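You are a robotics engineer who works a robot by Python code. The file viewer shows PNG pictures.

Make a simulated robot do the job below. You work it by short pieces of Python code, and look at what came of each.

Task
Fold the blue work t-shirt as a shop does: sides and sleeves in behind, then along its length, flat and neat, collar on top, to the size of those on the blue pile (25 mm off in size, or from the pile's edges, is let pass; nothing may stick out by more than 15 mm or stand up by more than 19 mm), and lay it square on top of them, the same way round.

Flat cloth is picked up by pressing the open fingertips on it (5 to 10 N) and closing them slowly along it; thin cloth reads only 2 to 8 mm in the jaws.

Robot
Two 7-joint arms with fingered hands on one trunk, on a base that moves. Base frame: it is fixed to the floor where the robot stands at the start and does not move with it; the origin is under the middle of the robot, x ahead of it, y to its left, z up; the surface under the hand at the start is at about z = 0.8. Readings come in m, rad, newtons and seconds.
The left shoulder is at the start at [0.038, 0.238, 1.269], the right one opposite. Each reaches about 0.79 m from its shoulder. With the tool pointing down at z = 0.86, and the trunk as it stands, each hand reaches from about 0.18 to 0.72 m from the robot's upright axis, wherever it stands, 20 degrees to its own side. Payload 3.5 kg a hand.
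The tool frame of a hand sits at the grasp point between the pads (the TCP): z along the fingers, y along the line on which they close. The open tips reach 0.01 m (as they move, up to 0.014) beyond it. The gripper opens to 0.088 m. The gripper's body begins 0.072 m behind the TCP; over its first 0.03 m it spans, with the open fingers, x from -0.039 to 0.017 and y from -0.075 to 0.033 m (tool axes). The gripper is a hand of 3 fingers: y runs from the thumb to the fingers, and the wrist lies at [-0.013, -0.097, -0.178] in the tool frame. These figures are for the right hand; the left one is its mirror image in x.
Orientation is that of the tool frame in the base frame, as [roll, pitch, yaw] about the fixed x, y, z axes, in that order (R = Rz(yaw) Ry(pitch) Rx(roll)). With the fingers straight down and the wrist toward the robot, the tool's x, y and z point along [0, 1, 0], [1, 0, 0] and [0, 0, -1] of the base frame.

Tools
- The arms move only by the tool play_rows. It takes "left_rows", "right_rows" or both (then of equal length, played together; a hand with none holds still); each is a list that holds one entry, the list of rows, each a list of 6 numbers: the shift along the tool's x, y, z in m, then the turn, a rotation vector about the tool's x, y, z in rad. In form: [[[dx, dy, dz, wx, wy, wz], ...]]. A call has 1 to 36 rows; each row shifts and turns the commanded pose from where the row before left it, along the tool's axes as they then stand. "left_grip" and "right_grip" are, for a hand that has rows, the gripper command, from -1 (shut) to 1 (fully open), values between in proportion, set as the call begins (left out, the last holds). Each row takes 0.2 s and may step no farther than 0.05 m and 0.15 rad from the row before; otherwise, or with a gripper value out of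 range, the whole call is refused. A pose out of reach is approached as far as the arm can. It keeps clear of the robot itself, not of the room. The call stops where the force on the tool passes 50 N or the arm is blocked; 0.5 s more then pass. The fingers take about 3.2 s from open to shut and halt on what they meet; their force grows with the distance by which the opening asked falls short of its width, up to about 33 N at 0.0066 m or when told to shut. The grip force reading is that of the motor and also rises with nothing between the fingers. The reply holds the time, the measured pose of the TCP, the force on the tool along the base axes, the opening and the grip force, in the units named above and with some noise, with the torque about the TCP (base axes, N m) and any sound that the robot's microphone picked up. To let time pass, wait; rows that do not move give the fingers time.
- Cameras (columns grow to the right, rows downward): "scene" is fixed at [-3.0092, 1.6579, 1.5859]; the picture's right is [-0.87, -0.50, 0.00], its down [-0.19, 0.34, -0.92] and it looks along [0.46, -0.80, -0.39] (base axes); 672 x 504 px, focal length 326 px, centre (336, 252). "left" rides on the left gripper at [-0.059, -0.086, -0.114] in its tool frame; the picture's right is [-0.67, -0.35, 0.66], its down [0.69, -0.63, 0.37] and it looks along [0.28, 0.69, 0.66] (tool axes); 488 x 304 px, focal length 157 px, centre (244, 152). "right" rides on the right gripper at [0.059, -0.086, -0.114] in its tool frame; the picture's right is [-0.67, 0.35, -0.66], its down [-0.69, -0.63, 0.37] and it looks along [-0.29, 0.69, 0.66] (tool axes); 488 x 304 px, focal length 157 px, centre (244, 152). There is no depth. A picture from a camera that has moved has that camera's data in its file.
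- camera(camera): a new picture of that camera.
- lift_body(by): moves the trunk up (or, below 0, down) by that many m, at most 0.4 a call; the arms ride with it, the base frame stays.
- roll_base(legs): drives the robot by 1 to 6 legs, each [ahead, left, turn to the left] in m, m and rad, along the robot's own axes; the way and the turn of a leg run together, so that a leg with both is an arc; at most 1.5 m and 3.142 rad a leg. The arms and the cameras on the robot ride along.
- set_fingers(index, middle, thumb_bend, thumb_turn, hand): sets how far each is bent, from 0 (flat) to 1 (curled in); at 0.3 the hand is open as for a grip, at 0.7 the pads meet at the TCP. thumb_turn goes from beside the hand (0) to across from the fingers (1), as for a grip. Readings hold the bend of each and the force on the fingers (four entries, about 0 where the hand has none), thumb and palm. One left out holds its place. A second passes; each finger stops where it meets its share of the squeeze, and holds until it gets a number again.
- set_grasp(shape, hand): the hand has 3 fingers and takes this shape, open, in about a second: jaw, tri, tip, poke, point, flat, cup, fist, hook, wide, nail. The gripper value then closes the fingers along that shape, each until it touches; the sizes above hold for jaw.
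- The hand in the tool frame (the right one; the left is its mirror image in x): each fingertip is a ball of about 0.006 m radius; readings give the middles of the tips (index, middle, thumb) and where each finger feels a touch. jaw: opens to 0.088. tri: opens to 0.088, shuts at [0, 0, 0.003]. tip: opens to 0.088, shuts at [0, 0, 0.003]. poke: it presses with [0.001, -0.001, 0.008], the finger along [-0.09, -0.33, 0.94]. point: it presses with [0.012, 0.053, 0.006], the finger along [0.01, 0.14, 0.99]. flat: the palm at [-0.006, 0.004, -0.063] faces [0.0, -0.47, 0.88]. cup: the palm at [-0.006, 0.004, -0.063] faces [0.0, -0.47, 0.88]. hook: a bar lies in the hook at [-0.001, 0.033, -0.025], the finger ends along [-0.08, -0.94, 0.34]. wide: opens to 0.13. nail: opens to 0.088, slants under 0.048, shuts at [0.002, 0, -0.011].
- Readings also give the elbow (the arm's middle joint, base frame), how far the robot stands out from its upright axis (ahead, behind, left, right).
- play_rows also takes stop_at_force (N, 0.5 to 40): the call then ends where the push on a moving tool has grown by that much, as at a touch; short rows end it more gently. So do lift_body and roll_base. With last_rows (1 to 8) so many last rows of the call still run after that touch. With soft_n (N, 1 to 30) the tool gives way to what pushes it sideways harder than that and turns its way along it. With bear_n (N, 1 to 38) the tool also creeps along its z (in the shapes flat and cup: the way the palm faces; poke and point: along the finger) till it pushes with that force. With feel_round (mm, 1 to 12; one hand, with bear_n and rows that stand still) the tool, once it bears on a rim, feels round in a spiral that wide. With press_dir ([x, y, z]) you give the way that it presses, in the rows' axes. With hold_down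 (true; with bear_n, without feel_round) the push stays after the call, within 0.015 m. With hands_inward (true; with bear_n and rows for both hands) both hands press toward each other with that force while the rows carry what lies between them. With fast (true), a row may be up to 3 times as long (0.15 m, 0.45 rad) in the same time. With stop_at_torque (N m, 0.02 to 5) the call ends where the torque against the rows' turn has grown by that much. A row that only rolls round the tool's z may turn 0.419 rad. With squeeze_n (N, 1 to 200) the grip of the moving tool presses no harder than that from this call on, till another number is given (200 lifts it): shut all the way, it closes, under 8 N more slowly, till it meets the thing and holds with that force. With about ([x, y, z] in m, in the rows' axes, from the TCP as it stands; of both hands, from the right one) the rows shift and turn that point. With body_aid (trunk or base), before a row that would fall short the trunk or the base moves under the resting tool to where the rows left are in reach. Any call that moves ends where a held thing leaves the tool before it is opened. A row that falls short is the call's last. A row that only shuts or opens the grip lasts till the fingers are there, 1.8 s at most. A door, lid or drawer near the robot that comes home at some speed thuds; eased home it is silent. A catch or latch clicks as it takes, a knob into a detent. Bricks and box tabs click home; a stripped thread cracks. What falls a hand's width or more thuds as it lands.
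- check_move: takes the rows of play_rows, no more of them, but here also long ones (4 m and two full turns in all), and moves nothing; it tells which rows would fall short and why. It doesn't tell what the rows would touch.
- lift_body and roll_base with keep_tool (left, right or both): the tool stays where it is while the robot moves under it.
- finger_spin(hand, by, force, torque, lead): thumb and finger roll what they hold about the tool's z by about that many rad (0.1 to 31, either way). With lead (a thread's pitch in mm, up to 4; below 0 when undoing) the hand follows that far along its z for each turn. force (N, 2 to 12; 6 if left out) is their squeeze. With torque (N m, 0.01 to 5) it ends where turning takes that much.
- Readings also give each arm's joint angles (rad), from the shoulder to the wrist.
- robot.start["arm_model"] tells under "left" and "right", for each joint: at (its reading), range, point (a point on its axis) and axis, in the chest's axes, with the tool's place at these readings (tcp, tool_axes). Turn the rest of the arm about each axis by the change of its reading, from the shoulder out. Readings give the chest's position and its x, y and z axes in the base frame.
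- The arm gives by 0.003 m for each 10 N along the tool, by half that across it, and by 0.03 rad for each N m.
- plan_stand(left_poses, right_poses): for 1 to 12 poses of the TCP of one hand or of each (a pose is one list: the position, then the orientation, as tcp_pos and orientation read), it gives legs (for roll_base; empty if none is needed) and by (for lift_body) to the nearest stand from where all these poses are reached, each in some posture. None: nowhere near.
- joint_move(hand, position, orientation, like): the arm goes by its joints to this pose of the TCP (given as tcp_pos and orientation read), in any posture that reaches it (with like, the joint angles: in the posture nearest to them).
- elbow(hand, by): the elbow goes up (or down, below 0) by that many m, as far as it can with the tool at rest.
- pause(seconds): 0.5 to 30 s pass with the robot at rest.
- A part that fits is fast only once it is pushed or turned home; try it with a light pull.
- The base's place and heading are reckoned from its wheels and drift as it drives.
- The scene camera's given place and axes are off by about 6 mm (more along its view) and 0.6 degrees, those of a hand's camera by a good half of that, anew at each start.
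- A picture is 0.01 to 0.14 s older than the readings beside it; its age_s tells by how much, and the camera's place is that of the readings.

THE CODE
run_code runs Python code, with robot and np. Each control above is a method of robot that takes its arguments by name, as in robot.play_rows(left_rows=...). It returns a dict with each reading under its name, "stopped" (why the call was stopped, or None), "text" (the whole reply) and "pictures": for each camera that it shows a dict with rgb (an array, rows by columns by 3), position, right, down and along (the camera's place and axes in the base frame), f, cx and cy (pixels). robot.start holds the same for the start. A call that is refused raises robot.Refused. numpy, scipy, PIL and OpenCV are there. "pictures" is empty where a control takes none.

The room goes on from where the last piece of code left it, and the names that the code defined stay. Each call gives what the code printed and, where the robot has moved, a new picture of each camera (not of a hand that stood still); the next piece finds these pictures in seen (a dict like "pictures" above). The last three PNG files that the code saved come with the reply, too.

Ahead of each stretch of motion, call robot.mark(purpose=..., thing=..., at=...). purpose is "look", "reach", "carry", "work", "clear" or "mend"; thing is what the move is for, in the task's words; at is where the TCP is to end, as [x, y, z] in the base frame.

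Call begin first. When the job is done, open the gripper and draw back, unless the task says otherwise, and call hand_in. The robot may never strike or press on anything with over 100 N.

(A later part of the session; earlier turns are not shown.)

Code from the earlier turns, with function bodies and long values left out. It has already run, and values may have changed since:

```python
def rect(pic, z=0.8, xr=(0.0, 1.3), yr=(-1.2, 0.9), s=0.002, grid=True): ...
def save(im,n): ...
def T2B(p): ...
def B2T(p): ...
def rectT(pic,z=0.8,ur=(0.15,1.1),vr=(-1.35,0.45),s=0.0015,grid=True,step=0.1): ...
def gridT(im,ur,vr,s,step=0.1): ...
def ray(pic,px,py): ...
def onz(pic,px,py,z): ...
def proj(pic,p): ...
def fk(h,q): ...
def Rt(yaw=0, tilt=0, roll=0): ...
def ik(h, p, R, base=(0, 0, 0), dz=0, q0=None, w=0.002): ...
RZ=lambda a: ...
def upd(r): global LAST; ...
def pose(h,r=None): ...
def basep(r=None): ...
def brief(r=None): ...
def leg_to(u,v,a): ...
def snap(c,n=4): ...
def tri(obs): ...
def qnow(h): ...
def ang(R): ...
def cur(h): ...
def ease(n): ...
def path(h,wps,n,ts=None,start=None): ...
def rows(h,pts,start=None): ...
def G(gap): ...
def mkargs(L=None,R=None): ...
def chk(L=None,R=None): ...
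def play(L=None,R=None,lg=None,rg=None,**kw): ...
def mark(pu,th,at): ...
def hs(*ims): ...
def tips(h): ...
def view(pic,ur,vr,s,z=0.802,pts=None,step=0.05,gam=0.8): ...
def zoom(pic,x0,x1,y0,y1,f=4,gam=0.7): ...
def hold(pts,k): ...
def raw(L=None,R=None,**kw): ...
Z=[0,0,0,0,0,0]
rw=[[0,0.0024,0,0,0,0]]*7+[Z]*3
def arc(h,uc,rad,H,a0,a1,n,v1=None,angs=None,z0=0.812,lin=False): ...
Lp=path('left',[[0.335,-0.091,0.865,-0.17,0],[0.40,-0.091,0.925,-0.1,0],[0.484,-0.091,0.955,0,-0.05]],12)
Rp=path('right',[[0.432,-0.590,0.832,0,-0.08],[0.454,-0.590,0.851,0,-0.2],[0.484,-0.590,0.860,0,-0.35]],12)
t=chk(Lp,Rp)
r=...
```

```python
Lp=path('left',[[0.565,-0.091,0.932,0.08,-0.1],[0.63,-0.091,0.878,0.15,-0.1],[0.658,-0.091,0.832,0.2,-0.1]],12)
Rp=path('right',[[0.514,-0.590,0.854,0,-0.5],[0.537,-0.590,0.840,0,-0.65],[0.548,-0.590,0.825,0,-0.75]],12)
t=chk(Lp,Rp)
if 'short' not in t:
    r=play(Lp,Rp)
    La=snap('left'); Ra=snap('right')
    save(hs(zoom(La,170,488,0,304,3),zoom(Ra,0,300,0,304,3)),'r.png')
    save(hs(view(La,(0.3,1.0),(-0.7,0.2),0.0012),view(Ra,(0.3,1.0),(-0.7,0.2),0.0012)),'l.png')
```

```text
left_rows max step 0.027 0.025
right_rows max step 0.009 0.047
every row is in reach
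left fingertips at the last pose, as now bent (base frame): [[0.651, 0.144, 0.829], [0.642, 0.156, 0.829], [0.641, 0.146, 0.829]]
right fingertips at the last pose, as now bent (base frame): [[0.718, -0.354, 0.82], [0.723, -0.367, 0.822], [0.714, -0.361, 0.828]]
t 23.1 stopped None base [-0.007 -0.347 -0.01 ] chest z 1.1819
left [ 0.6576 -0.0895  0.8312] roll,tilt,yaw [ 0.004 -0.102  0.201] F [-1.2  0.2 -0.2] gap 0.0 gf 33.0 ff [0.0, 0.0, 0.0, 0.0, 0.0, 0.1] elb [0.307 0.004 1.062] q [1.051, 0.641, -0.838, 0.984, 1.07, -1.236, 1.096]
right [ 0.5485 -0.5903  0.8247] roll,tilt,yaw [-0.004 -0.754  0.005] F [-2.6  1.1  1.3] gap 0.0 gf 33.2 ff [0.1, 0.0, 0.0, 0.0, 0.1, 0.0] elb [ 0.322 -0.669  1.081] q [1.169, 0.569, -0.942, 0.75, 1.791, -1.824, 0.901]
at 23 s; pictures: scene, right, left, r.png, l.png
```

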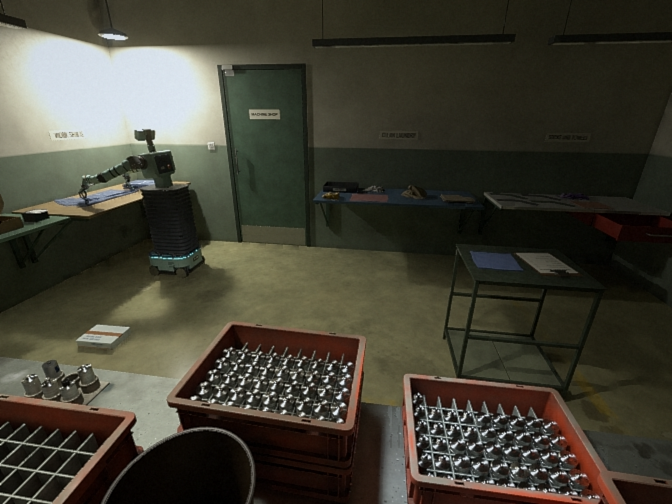

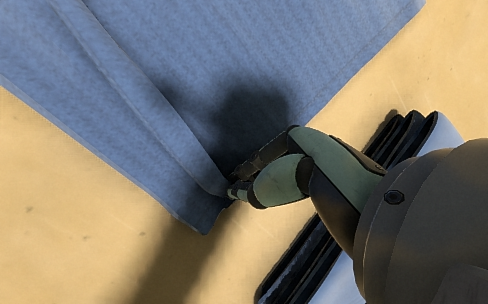

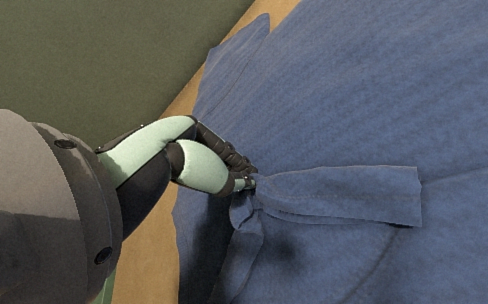

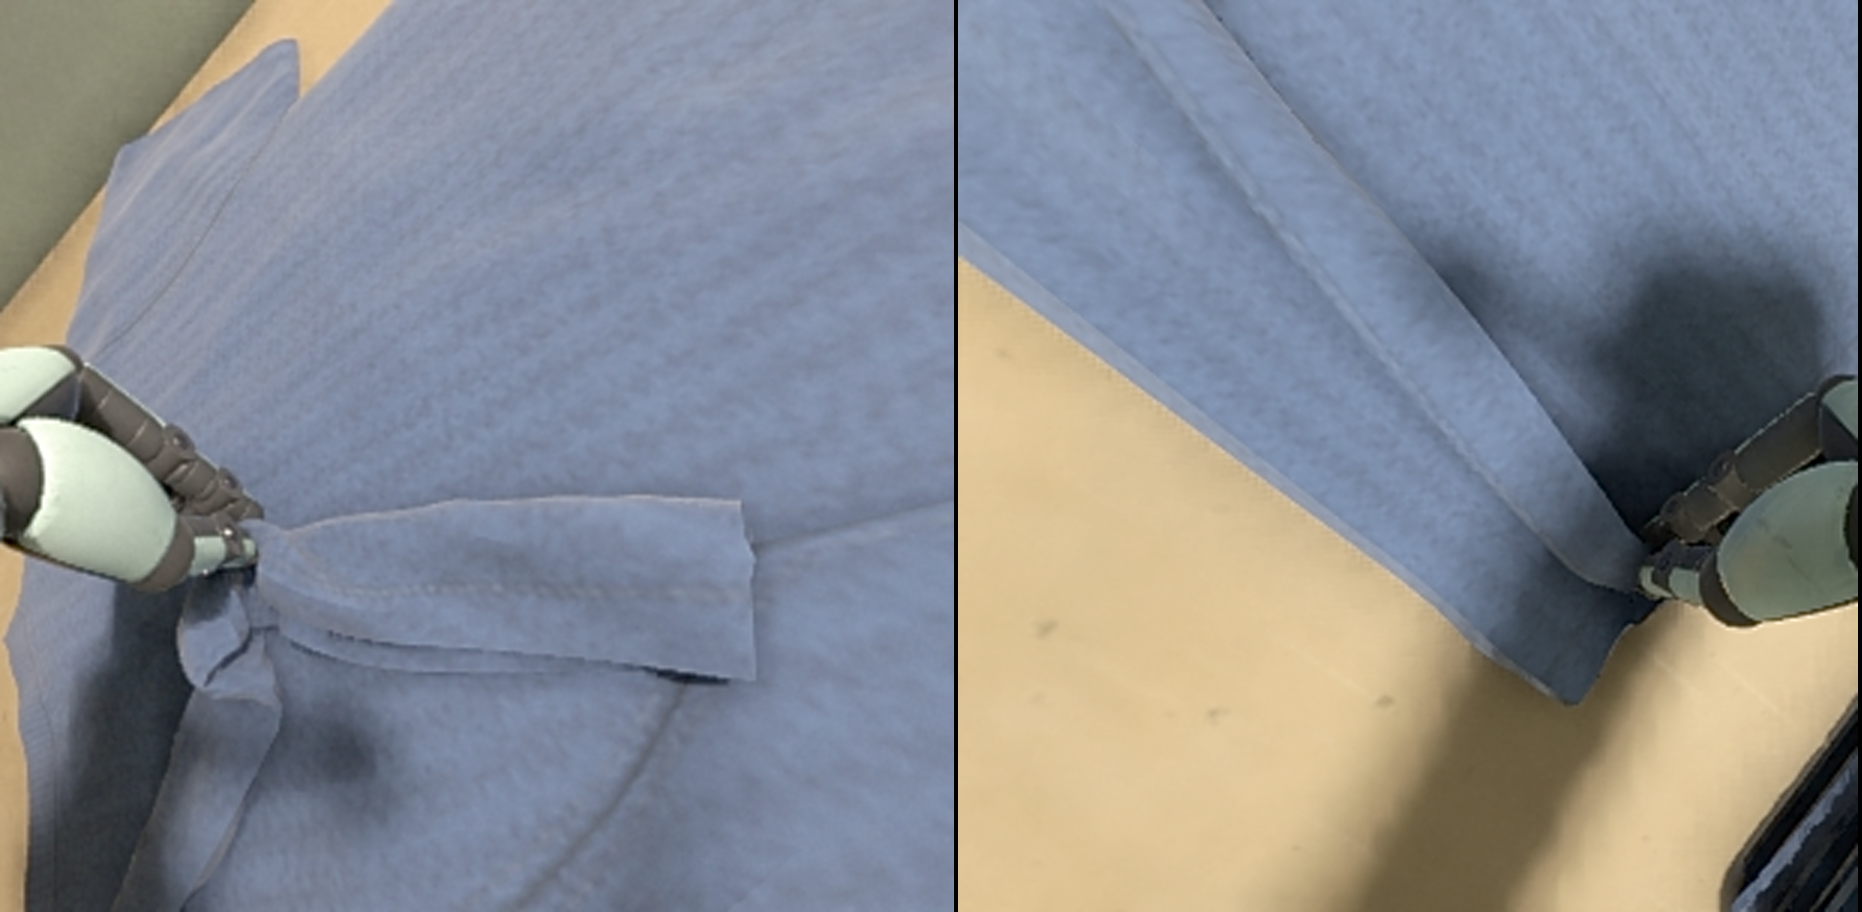

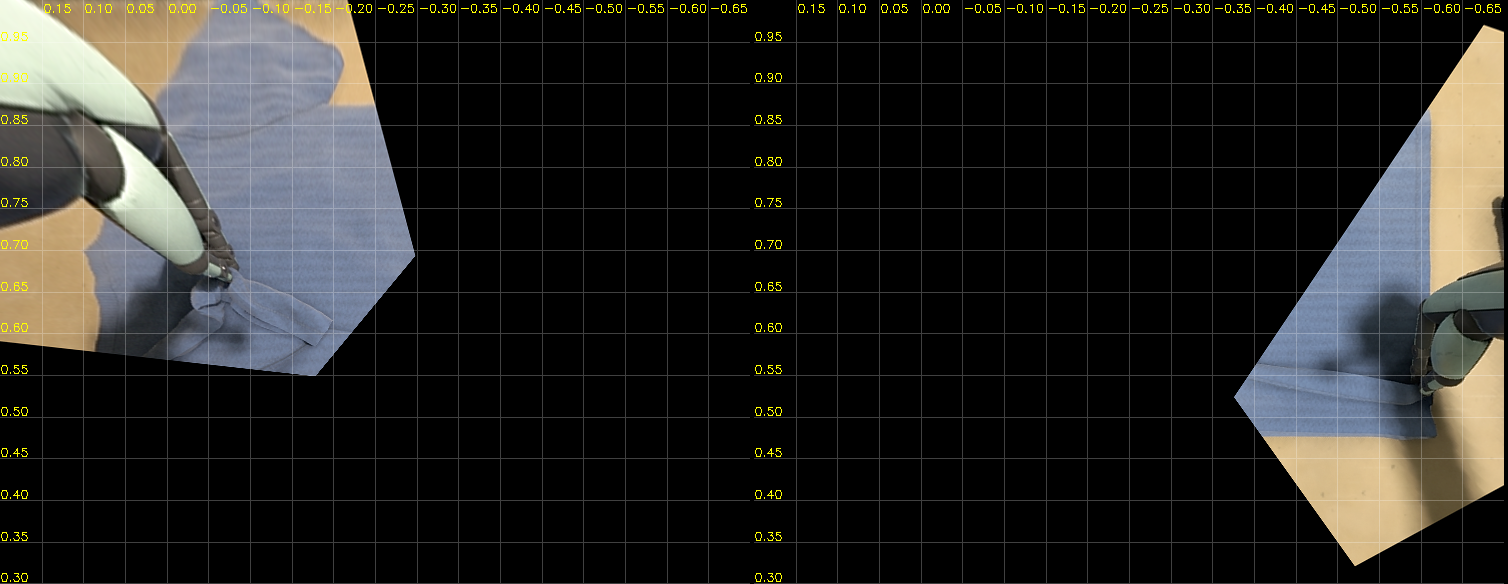

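```python
save(hs(view(La,(0.54,0.76),(-0.28,0.12),0.0005,z=0.808,pts=tips('left')),view(Ra,(0.44,0.66),(-0.66,-0.38),0.0005,z=0.806,pts=tips('right'))),'l.png')
Lp=path('left',[[0.664,-0.089,0.819,0.2,0.0],[0.70,-0.088,0.819,0.15,0.25],[0.73,-0.087,0.821,0.1,0.4]],14)
Rp=path('right',[[0.563,-0.590,0.819,0,-0.4],[0.59,-0.590,0.818,0,-0.1],[0.62,-0.590,0.819,0,0.1]],14)
t=chk(Lp,Rp)
```

```text
left_rows max step 0.008 0.054
right_rows max step 0.008 0.087
every row is in reach
left fingertips at the last pose, as now bent (base frame): [[0.718, 0.173, 0.819], [0.711, 0.186, 0.819], [0.708, 0.175, 0.817]]
right fingertips at the last pose, as now bent (base frame): [[0.788, -0.327, 0.815], [0.792, -0.341, 0.816], [0.781, -0.336, 0.815]]
at 23 s; pictures: scene, l.png
```

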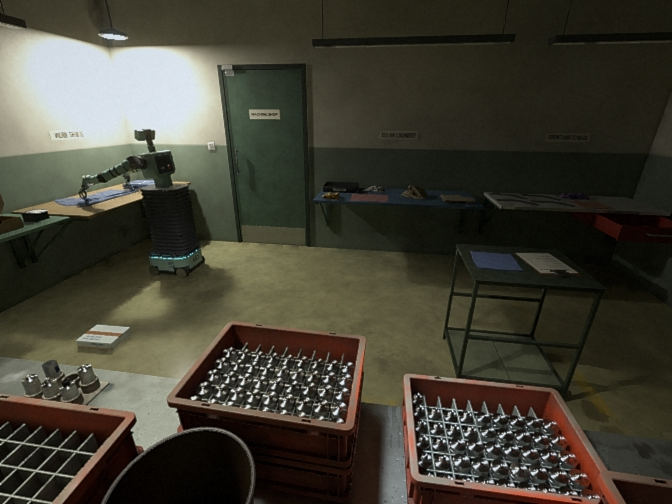

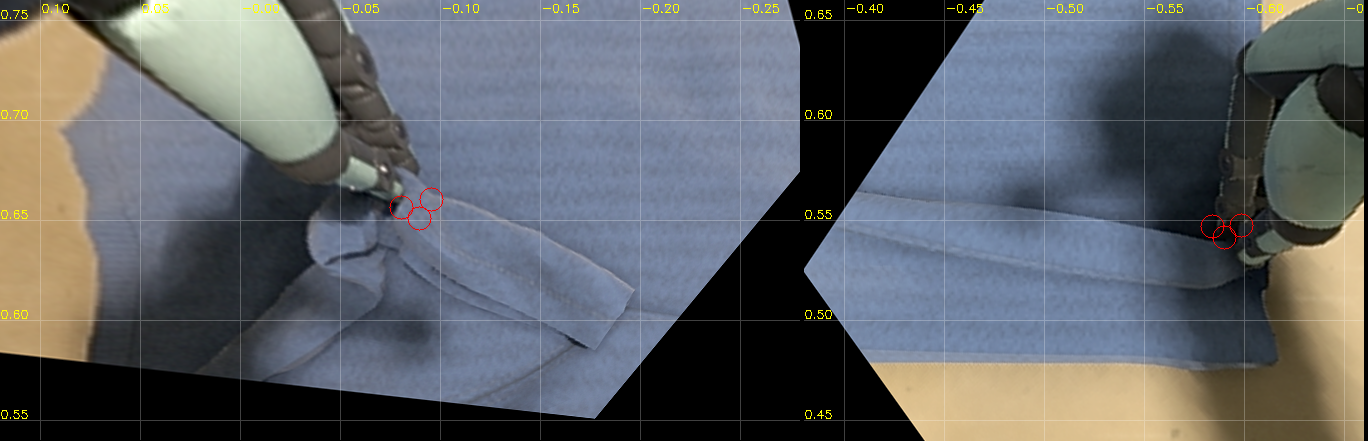

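```python
Lp=path('left',[[0.659,-0.089,0.820,0.2,0.05]],5)
Rp=path('right',[[0.562,-0.590,0.820,0,-0.3]],5)
r=play(Lp,Rp)
Lp=np.vstack([[cur('left')]*3,path('left',[[0.695,-0.088,0.819,0.15,0.25],[0.735,-0.087,0.821,0.1,0.4]],10)])
Rp=np.vstack([[cur('right')]*3,path('right',[[0.585,-0.589,0.818,0,-0.05],[0.62,-0.588,0.818,0,0.1]],10)])
r=play(Lp,Rp,lg=0.015,rg=0.015)
La=snap('left'); Ra=snap('right')
save(hs(zoom(La,170,488,0,304,3),zoom(Ra,0,300,0,304,3)),'r.png')
save(hs(view(La,(0.54,0.8),(-0.28,0.12),0.0005,z=0.808,pts=tips('left')),view(Ra,(0.44,0.7),(-0.66,-0.38),0.0005,z=0.806,pts=tips('right'))),'l.png')
```

```text
t 24.4 stopped None base [-0.007 -0.346 -0.01 ] chest z 1.1819
left [ 0.6584 -0.0894  0.8199] roll,tilt,yaw [-0.003  0.047  0.202] F [-0.1  0.7 -0.6] gap 0.0 gf 33.0 ff [0.0, 0.0, 0.1, 0.0, 0.1, 0.0] elb [0.291 0.018 1.046] q [0.97, 0.67, -0.86, 1.105, 0.845, -1.114, 1.225]
right [ 0.5613 -0.5899  0.8196] roll,tilt,yaw [ 0.002 -0.302  0.001] F [ 0.1 -0.3  3.2] gap 0.0 gf 32.7 ff [0.1, 0.0, 0.1, 0.0, 0.1, 0.0] elb [ 0.274 -0.747  1.063] q [0.965, 0.805, -0.925, 1.34, 1.349, -1.405, 1.084]
t 28.9 stopped None base [-0.007 -0.347 -0.01 ] chest z 1.1819
left [ 0.7346 -0.0862  0.8213] roll,tilt,yaw [0.007 0.397 0.099] F [-2.   0.4 -2.5] gap 0.018 gf 0.1 ff [0.0, 0.0, 0.1, 0.0, 0.0, 0.0] elb [ 0.308 -0.026  1.041] q [1.03, 0.525, -0.897, 0.735, 0.297, -0.548, 1.239]
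right [ 0.62   -0.5886  0.8182] roll,tilt,yaw [ 0.002  0.098 -0.003] F [ 0.3 -0.   1.8] gap 0.0162 gf 0.1 ff [0.0, 0.1, 0.0, 0.1, 0.1, 0.0] elb [ 0.26  -0.746  1.039] q [0.874, 0.773, -0.888, 1.356, 0.81, -1.026, 1.143]
at 29 s; pictures: scene, right, left, r.png, l.png
```

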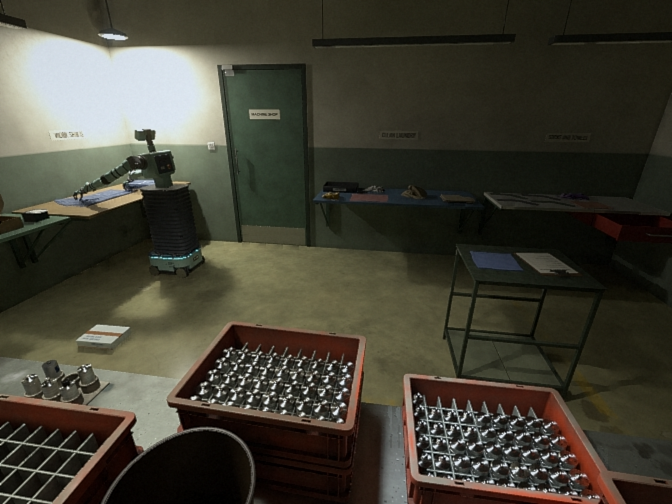

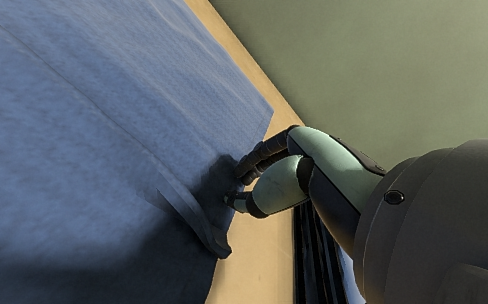

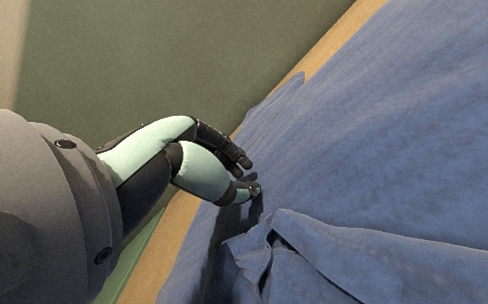

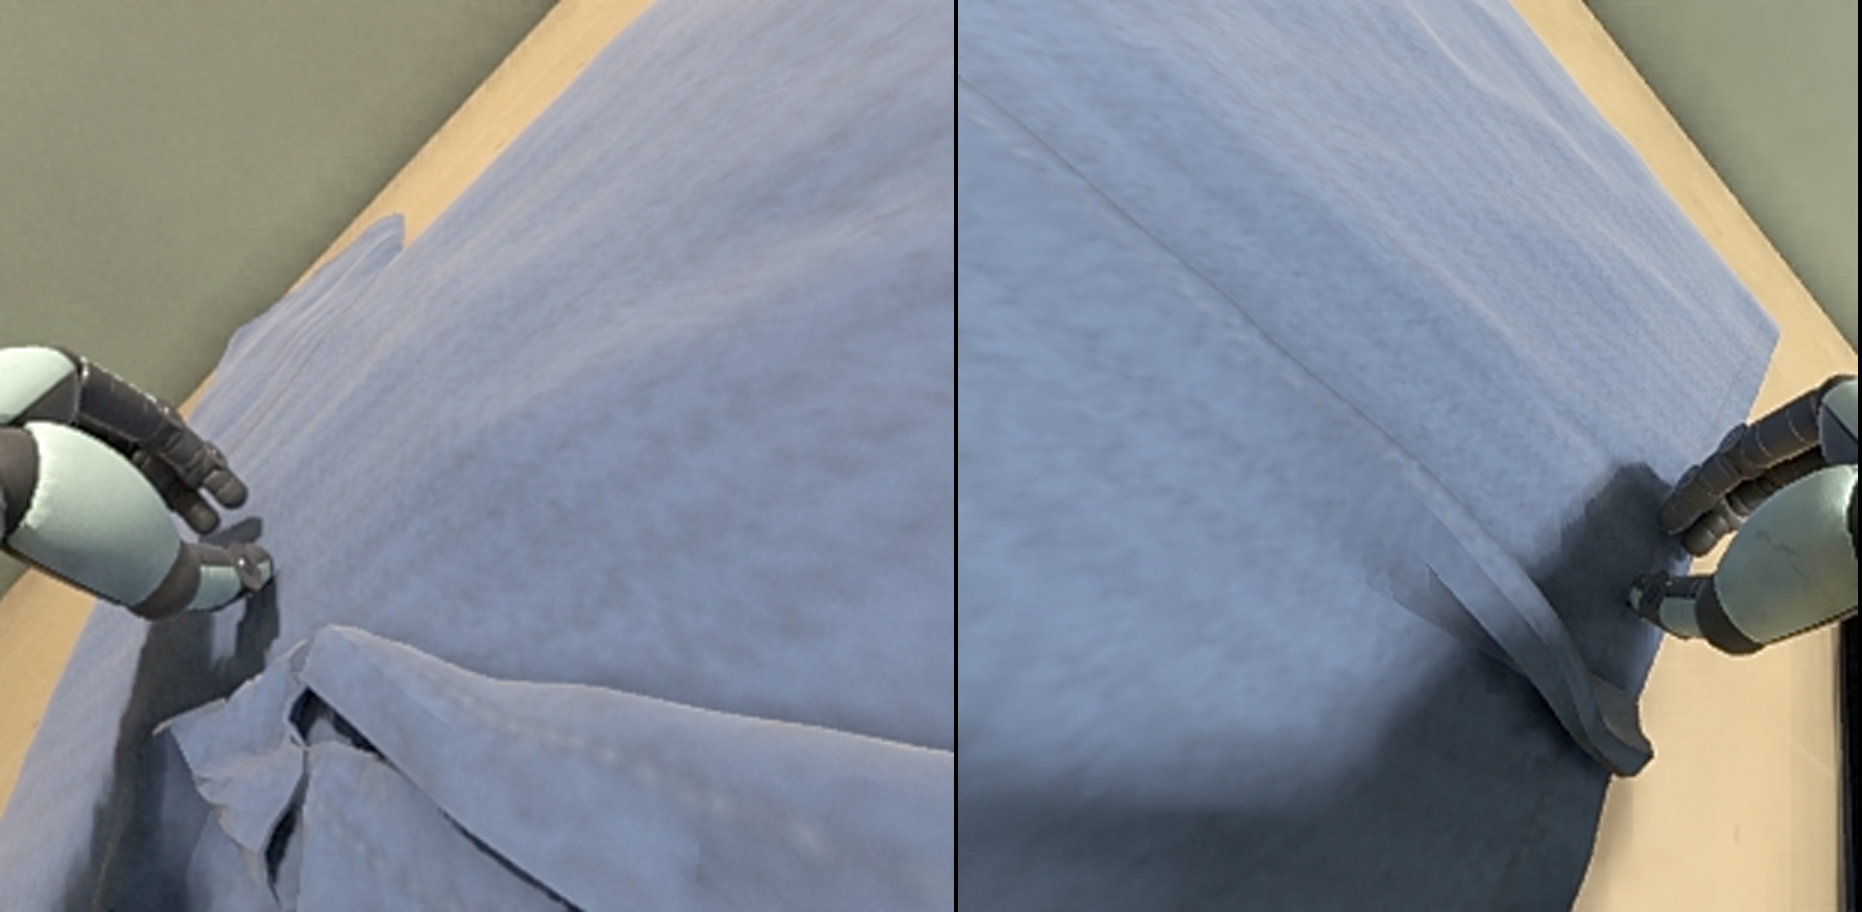

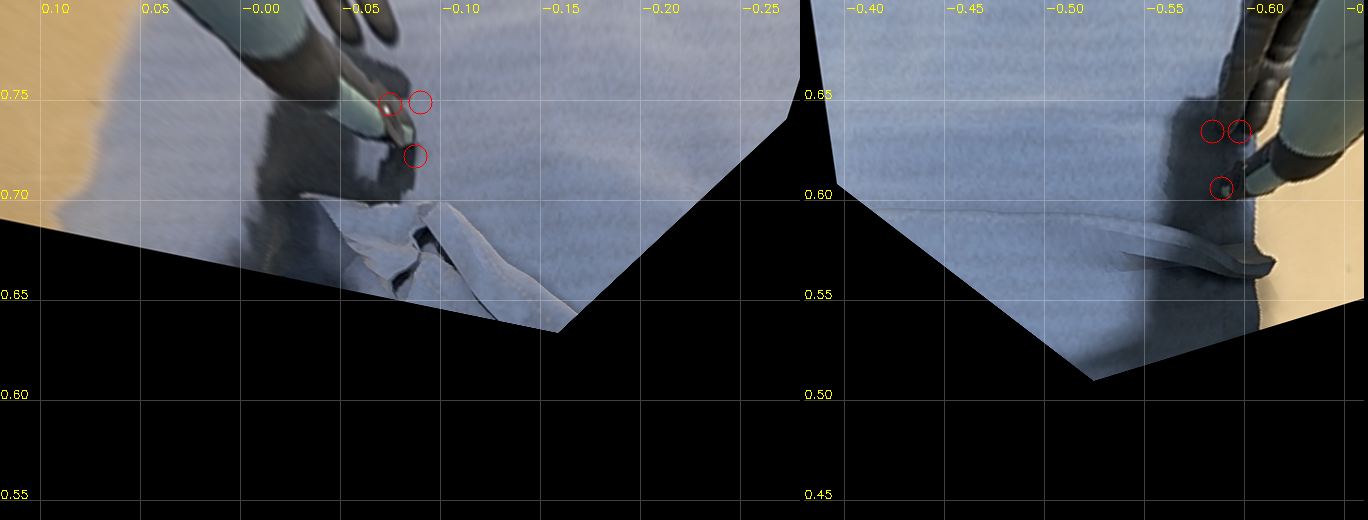

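```python
Lp=path('left',[[0.70,-0.07,0.875,0.05,0.25],[0.60,-0.02,0.935,0,0.05],[0.52,0.02,0.945,0,0]],12)
Rp=path('right',[[0.605,-0.585,0.875,0,0.05],[0.56,-0.57,0.935,0,0],[0.52,-0.56,0.945,0,0]],12)
t=chk(Lp,Rp)
if 'short' not in t:
    mark('reach','folded near edge of the blue work t-shirt',[0.54,0.0,0.815])
    r=play(Lp,Rp,lg=0.07,rg=0.07)
    La=snap('left'); Ra=snap('right')
    save(hs(zoom(La,170,488,0,304,3),zoom(Ra,0,300,0,304,3)),'r.png')
    save(np.vstack([view(La,(0.4,0.9),(-0.7,0.15),0.0008,z=0.806),view(Ra,(0.4,0.9),(-0.7,0.15),0.0008,z=0.806)]),'l.png')
```

```text
left_rows max step 0.033 0.058
right_rows max step 0.021 0.017
every row is in reach
left fingertips at the last pose, as now bent (base frame): [[0.493, 0.202, 0.941], [0.489, 0.217, 0.941], [0.465, 0.197, 0.942]]
right fingertips at the last pose, as now bent (base frame): [[0.695, -0.329, 0.942], [0.7, -0.343, 0.942], [0.671, -0.344, 0.943]]
t 32.3 stopped None base [-0.007 -0.347 -0.01 ] chest z 1.1817
left [0.5196 0.0202 0.9438] roll,tilt,yaw [-0.004  0.007  0.002] F [ 0.4  1.3 -0.1] gap 0.0681 gf 0.2 ff [0.1, 0.0, 0.0, 0.1, 0.0, 0.0] elb [0.171 0.17  1.175] q [0.846, 1.463, -0.883, 1.866, 1.318, -1.04, 1.096]
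right [ 0.5195 -0.5583  0.9451] roll,tilt,yaw [-0.009  0.006 -0.003] F [-0.5  0.8  0.7] gap 0.0711 gf 0.0 ff [0.0, 0.0, 0.1, 0.1, 0.1, 0.0] elb [ 0.248 -0.799  1.103] q [0.955, 1.035, -0.843, 1.97, 1.222, -1.604, 1.543]
at 32 s; pictures: scene, right, left, r.png, l.png
```

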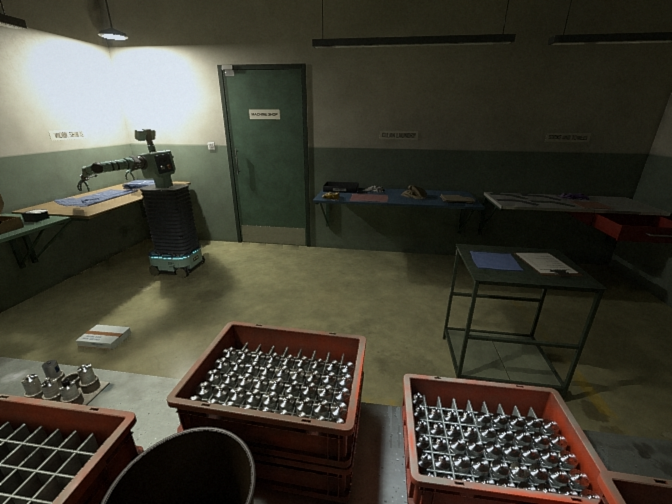

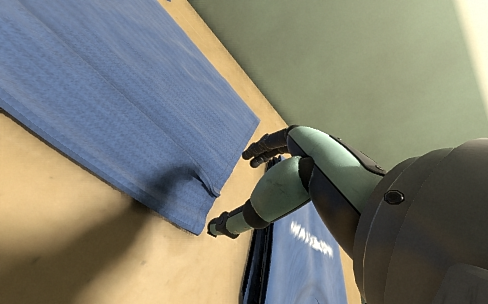

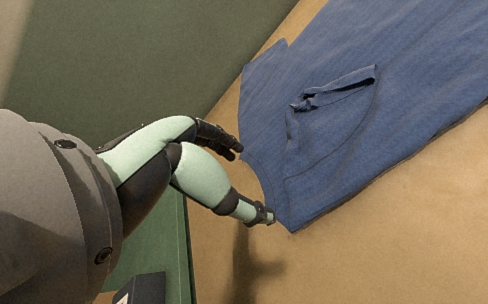

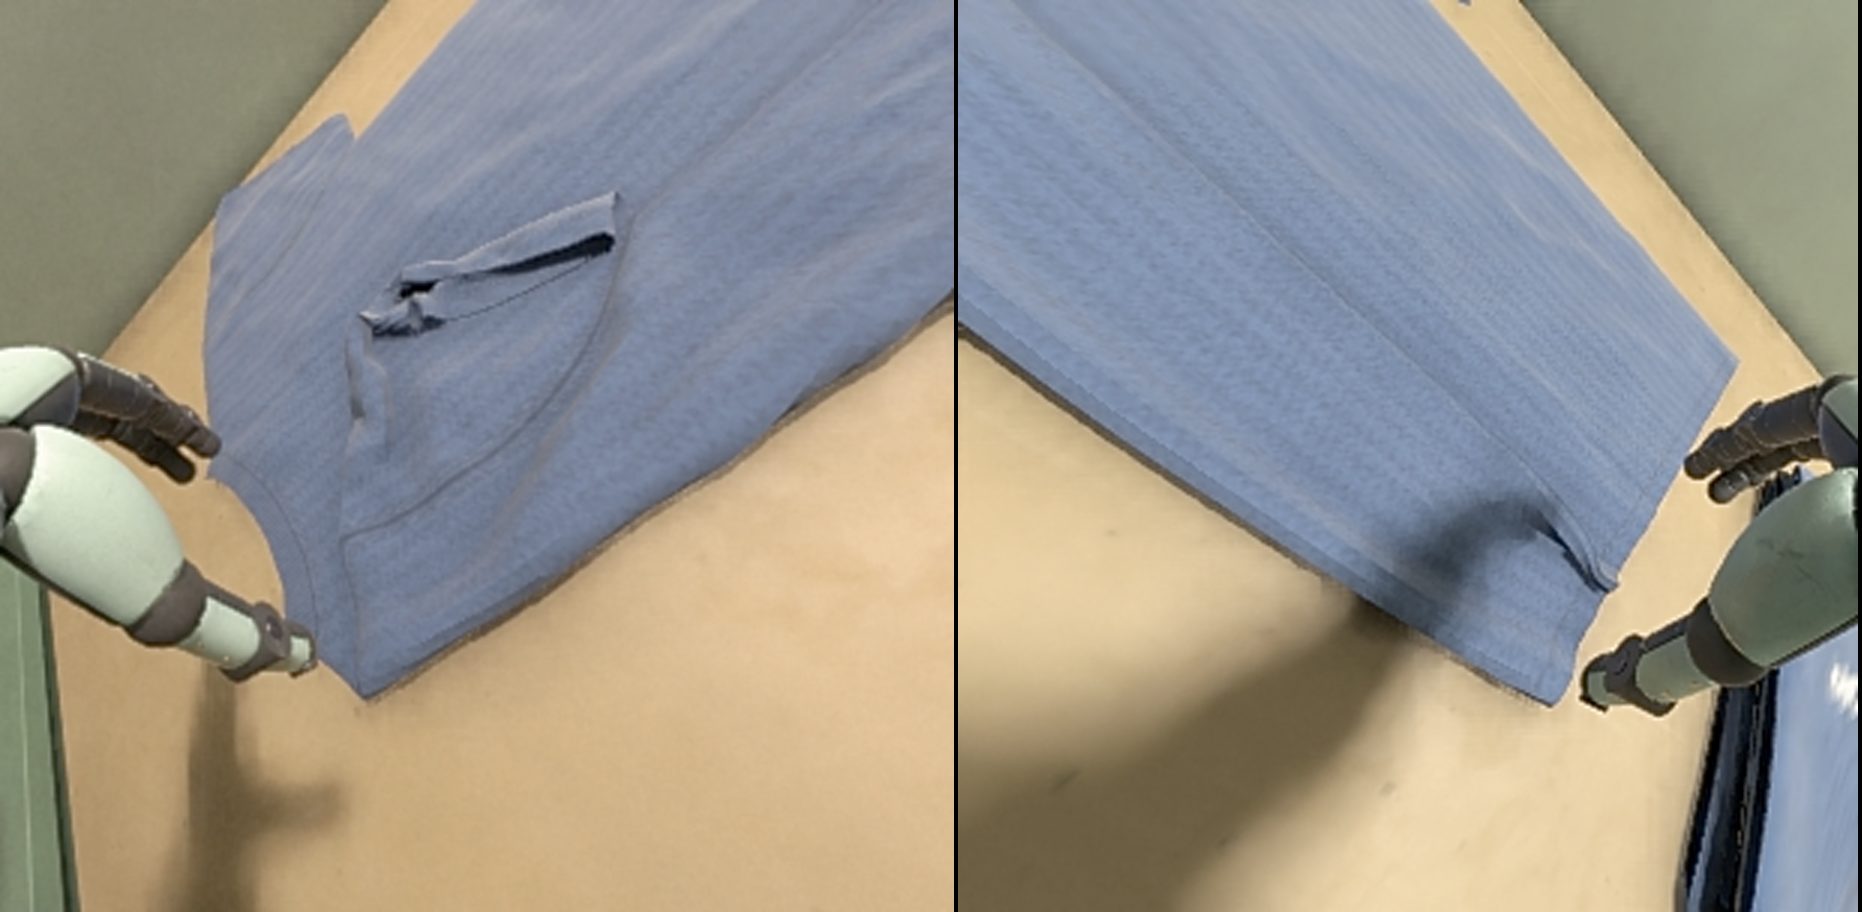

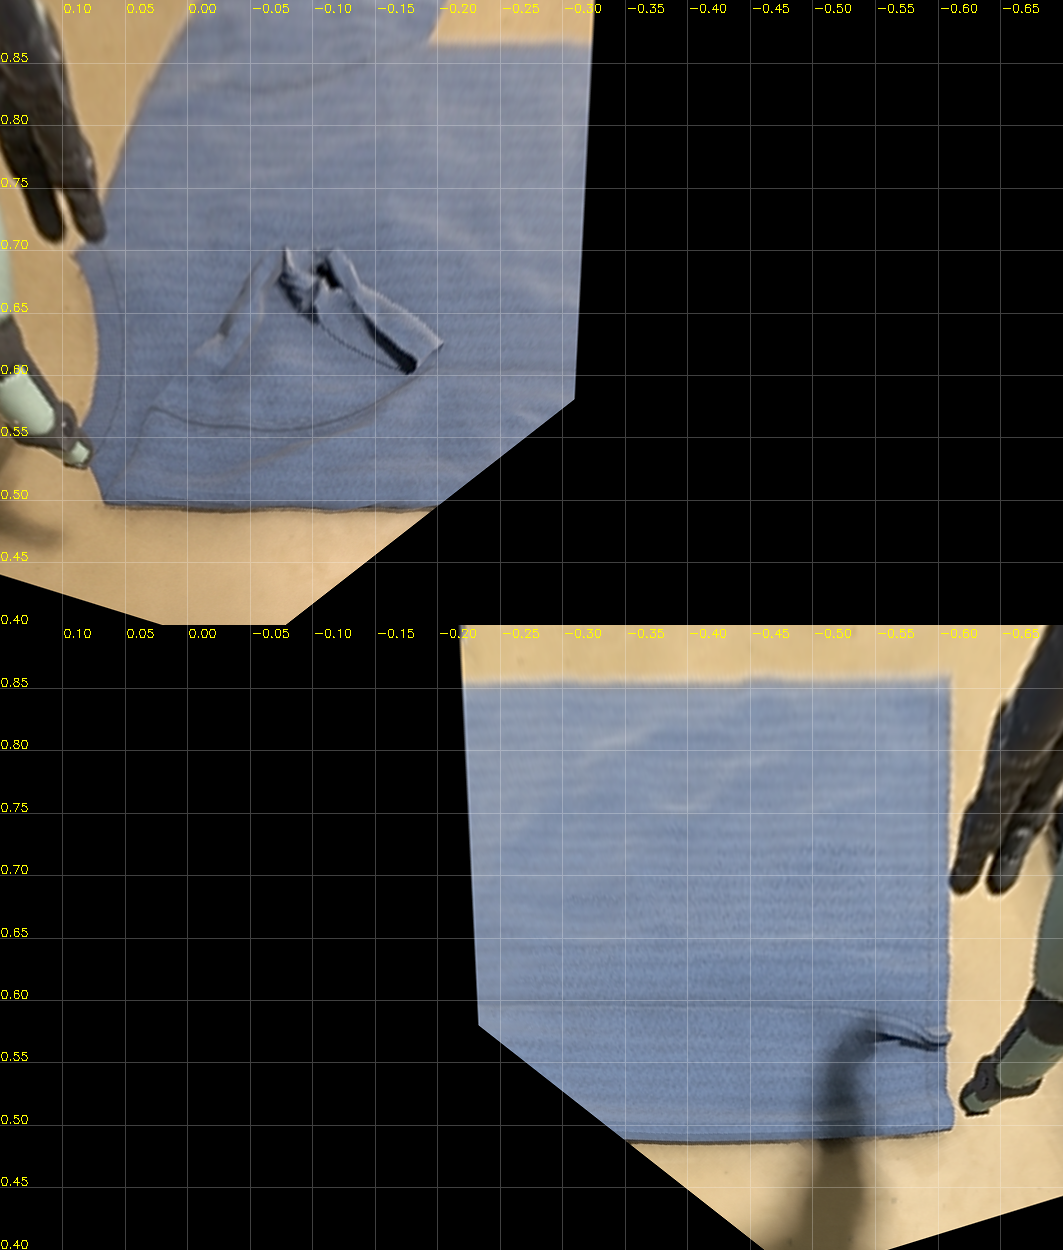

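```python
Lp=path('left',[[0.555,0.026,0.86],[0.562,0.026,0.818]],8)
Rp=path('right',[[0.553,-0.535,0.86],[0.558,-0.53,0.818]],8)
L2_=path('left',[[0.326,0.026,0.812]],14,start=Lp[-1]); R2_=path('right',[[0.322,-0.53,0.812]],14,start=Rp[-1])
t=chk(np.vstack([Lp,L2_]),np.vstack([Rp,R2_]))
if 'short' not in t:
    r=play(Lp,Rp,lg=0.088,rg=0.088)
    rw=[[0,0,0.002,0,0,0]]*2+[Z]*5
    r=raw(rw,rw,bear_n=6); print(tips('left').round(4),tips('right').round(4))
```

```text
left_rows max step 0.023 0.002
right_rows max step 0.023 0.003
every row is in reach
left fingertips at the last pose, as now bent (base frame): [[0.335, 0.15, 0.809], [0.331, 0.164, 0.809], [0.257, 0.125, 0.811]]
right fingertips at the last pose, as now bent (base frame): [[0.525, -0.363, 0.808], [0.53, -0.376, 0.808], [0.45, -0.397, 0.809]]
t 34.4 stopped None base [-0.007 -0.347 -0.01 ] chest z 1.1818
left [0.5621 0.0255 0.818 ] roll,tilt,yaw [-0.002  0.    -0.005] F [-0.8  0.8 -0.9] gap 0.0853 gf 0.0 ff [0.1, 0.0, 0.0, 0.0, 0.0, 0.0] elb [0.208 0.135 1.091] q [0.771, 1.148, -0.948, 1.478, 1.101, -0.834, 0.922]
right [ 0.5578 -0.5293  0.8173] roll,tilt,yaw [ 0.007 -0.004  0.005] F [ 0.9 -0.7  2.6] gap 0.0864 gf 0.0 ff [0.0, 0.0, 0.0, 0.1, 0.0, 0.0] elb [ 0.256 -0.746  1.033] q [0.859, 0.768, -0.946, 1.597, 0.881, -1.299, 1.382]
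t 36.3 stopped None base [-0.007 -0.347 -0.01 ] chest z 1.1818
left [0.562  0.0259 0.8099] roll,tilt,yaw [ 0.002 -0.002 -0.003] F [-1.1  1.7  6.4] gap 0.08 gf 0.2 ff [0.1, 0.0, 0.1, 0.0, 0.0, 0.0] elb [0.21  0.131 1.086] q [0.766, 1.127, -0.951, 1.45, 1.089, -0.82, 0.909]
right [ 0.5578 -0.53    0.8114] roll,tilt,yaw [ 0.007 -0.002  0.004] F [0.1 0.9 4.9] gap 0.0815 gf 0.0 ff [0.0, 0.1, 0.1, 0.0, 0.0, 0.0] elb [ 0.256 -0.743  1.03 ] q [0.853, 0.757, -0.951, 1.576, 0.864, -1.278, 1.374]
[[0.611  0.0202 0.8081]
 [0.612  0.0347 0.8075]
 [0.5114 0.0265 0.8096]] [[ 0.6068 -0.5243  0.8101]
 [ 0.6081 -0.5391  0.8084]
 [ 0.5065 -0.5294  0.8097]]
at 37 s; pictures: scene, right, left
```

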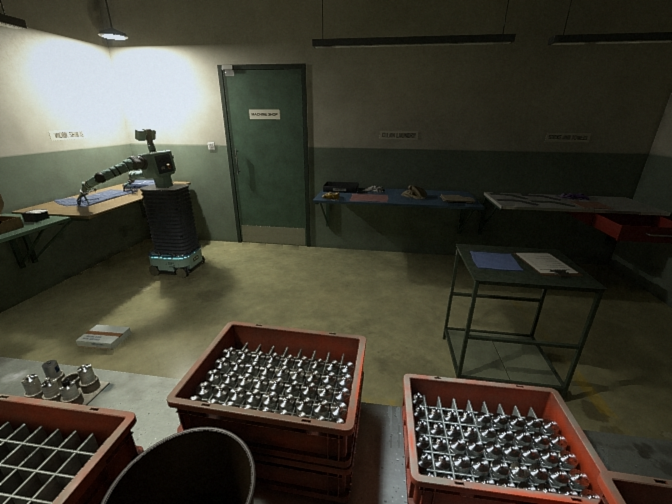

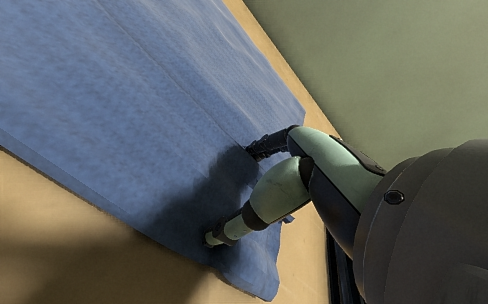

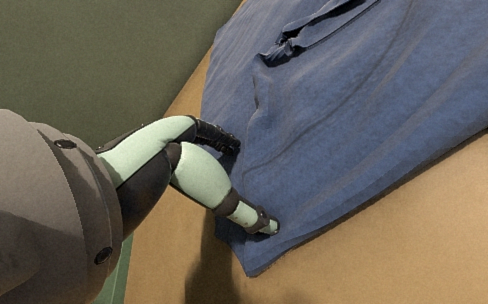

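```python
mark('work','blue work t-shirt, slid nearer',[0.326,0.026,0.811])
d=np.diff(np.r_[0,ease(7)])*0.07
rw=[[0,-x,0,0,0,0] for x in d]
r=raw(rw,rw,bear_n=6)
La=snap('left'); Ra=snap('right')
save(hs(zoom(La,170,488,0,304,3),zoom(Ra,0,320,0,304,3)),'r.png')
```

```text
t 39.6 stopped None base [-0.007 -0.347 -0.01 ] chest z 1.1819
left [0.4925 0.0252 0.8101] roll,tilt,yaw [-0.     0.001 -0.005] F [1.9 0.6 8. ] gap 0.0751 gf 0.0 ff [0.0, 0.0, 0.1, 0.0, 0.0, 0.0] elb [0.16  0.163 1.1  ] q [0.579, 1.281, -0.89, 1.751, 0.934, -0.836, 1.124]
right [ 0.4883 -0.5298  0.8112] roll,tilt,yaw [0.007 0.    0.004] F [ 3.2 -0.3  7. ] gap 0.0763 gf 0.0 ff [0.0, 0.0, 0.1, 0.0, 0.0, 0.0] elb [ 0.219 -0.773  1.019] q [0.712, 0.845, -0.934, 1.873, 0.81, -1.424, 1.541]
at 44 s; pictures: scene, right, left, r.png
```

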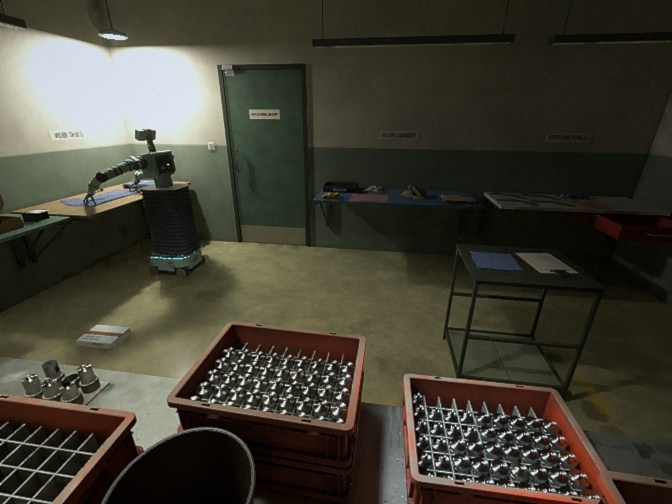

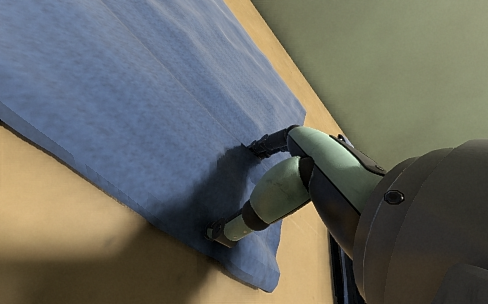

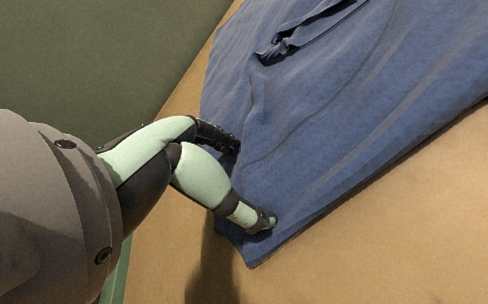

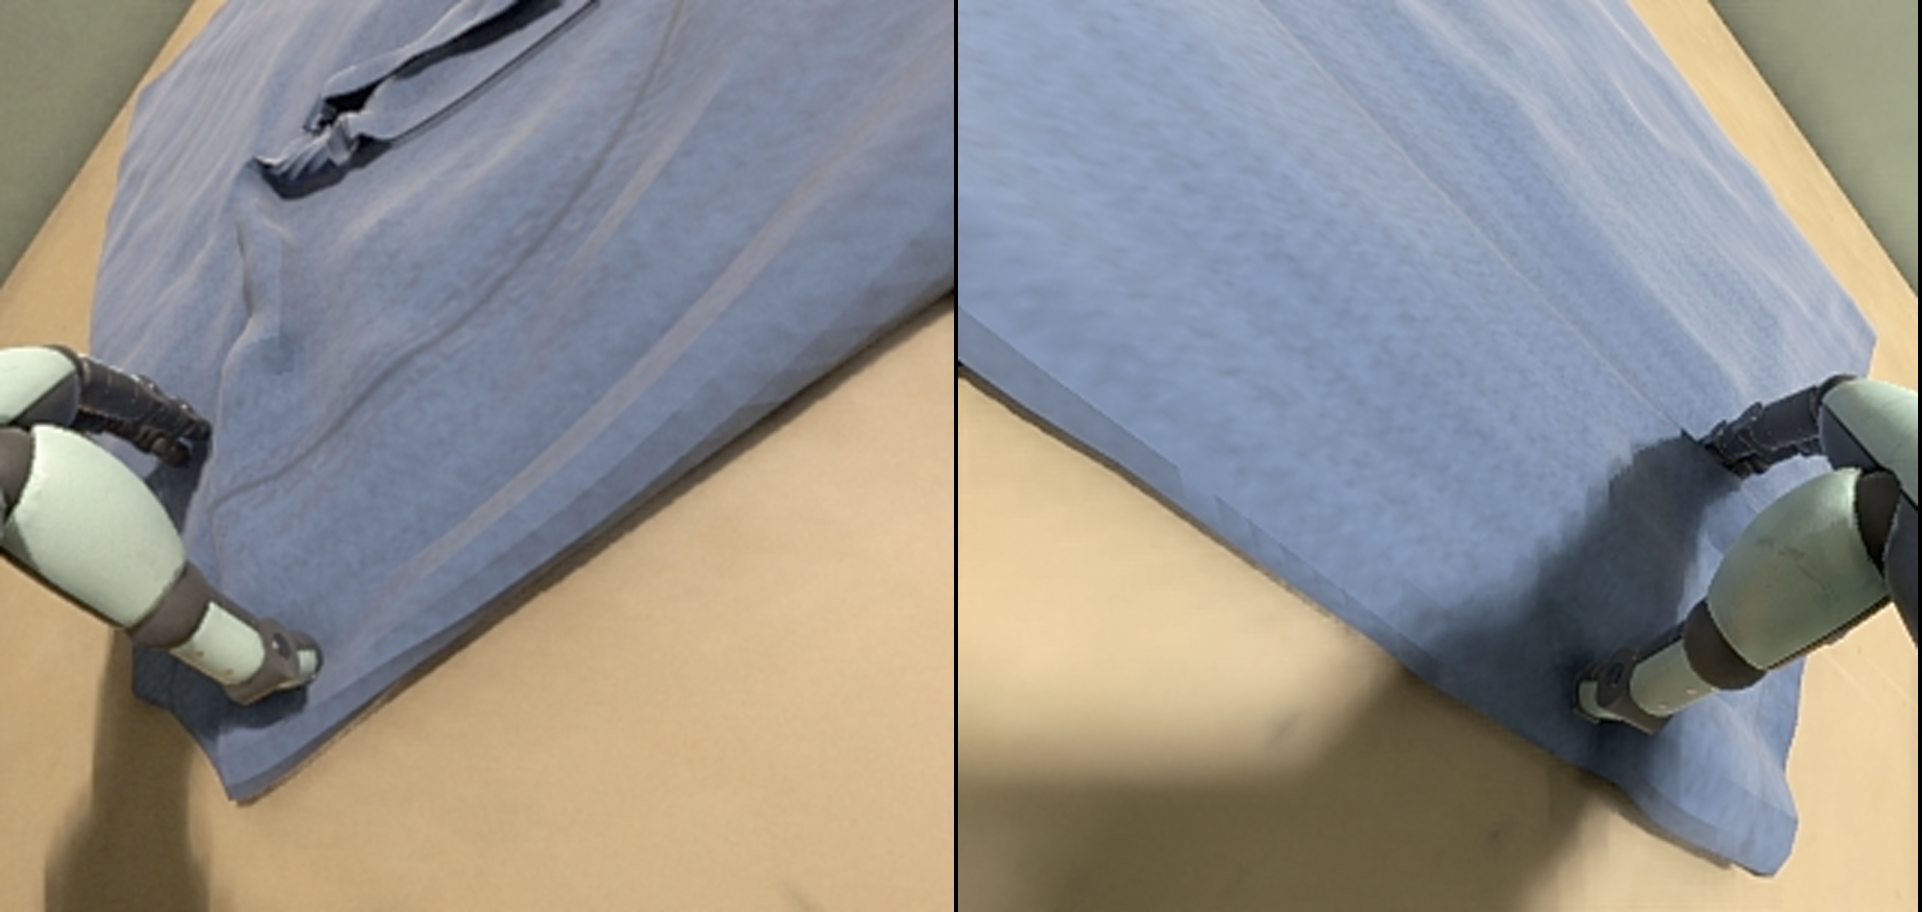

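```python
d=np.diff(np.r_[0,ease(13)])*0.172
rw=[[0,-x,0,0,0,0] for x in d]
r=raw(rw,rw,bear_n=4.5); print(tips('left').round(4),tips('right').round(4))
La=snap('left'); Ra=snap('right')
save(hs(view(La,(0.2,0.85),(-0.4,0.15),0.0008,z=0.804),view(Ra,(0.2,0.85),(-0.7,-0.2),0.0008,z=0.804)),'l.png')
```

```text
t 49.4 stopped None base [-0.007 -0.346 -0.01 ] chest z 1.1818
left [0.3204 0.0261 0.8102] roll,tilt,yaw [-0.     0.001 -0.005] F [ 1.6 -0.5  4.8] gap 0.0748 gf 0.0 ff [0.0, 0.0, 0.0, 0.0, 0.0, 0.0] elb [0.057 0.196 1.164] q [-0.035, 1.588, -0.663, 2.264, 0.403, -0.796, 1.634]
right [ 0.3164 -0.5299  0.8111] roll,tilt,yaw [0.009 0.    0.005] F [2.8 1.  4. ] gap 0.076 gf 0.2 ff [0.0, 0.0, 0.0, 0.1, 0.0, 0.1] elb [ 0.117 -0.814  0.995] q [0.326, 0.956, -0.958, 2.414, 0.593, -1.723, 1.822]
[[0.3694 0.0203 0.8085]
 [0.3694 0.0351 0.8076]
 [0.2741 0.0268 0.8091]] [[ 0.3654 -0.5241  0.8099]
 [ 0.3665 -0.5383  0.8077]
 [ 0.2704 -0.5298  0.8091]]
at 54 s; pictures: scene, right, left, l.png
```

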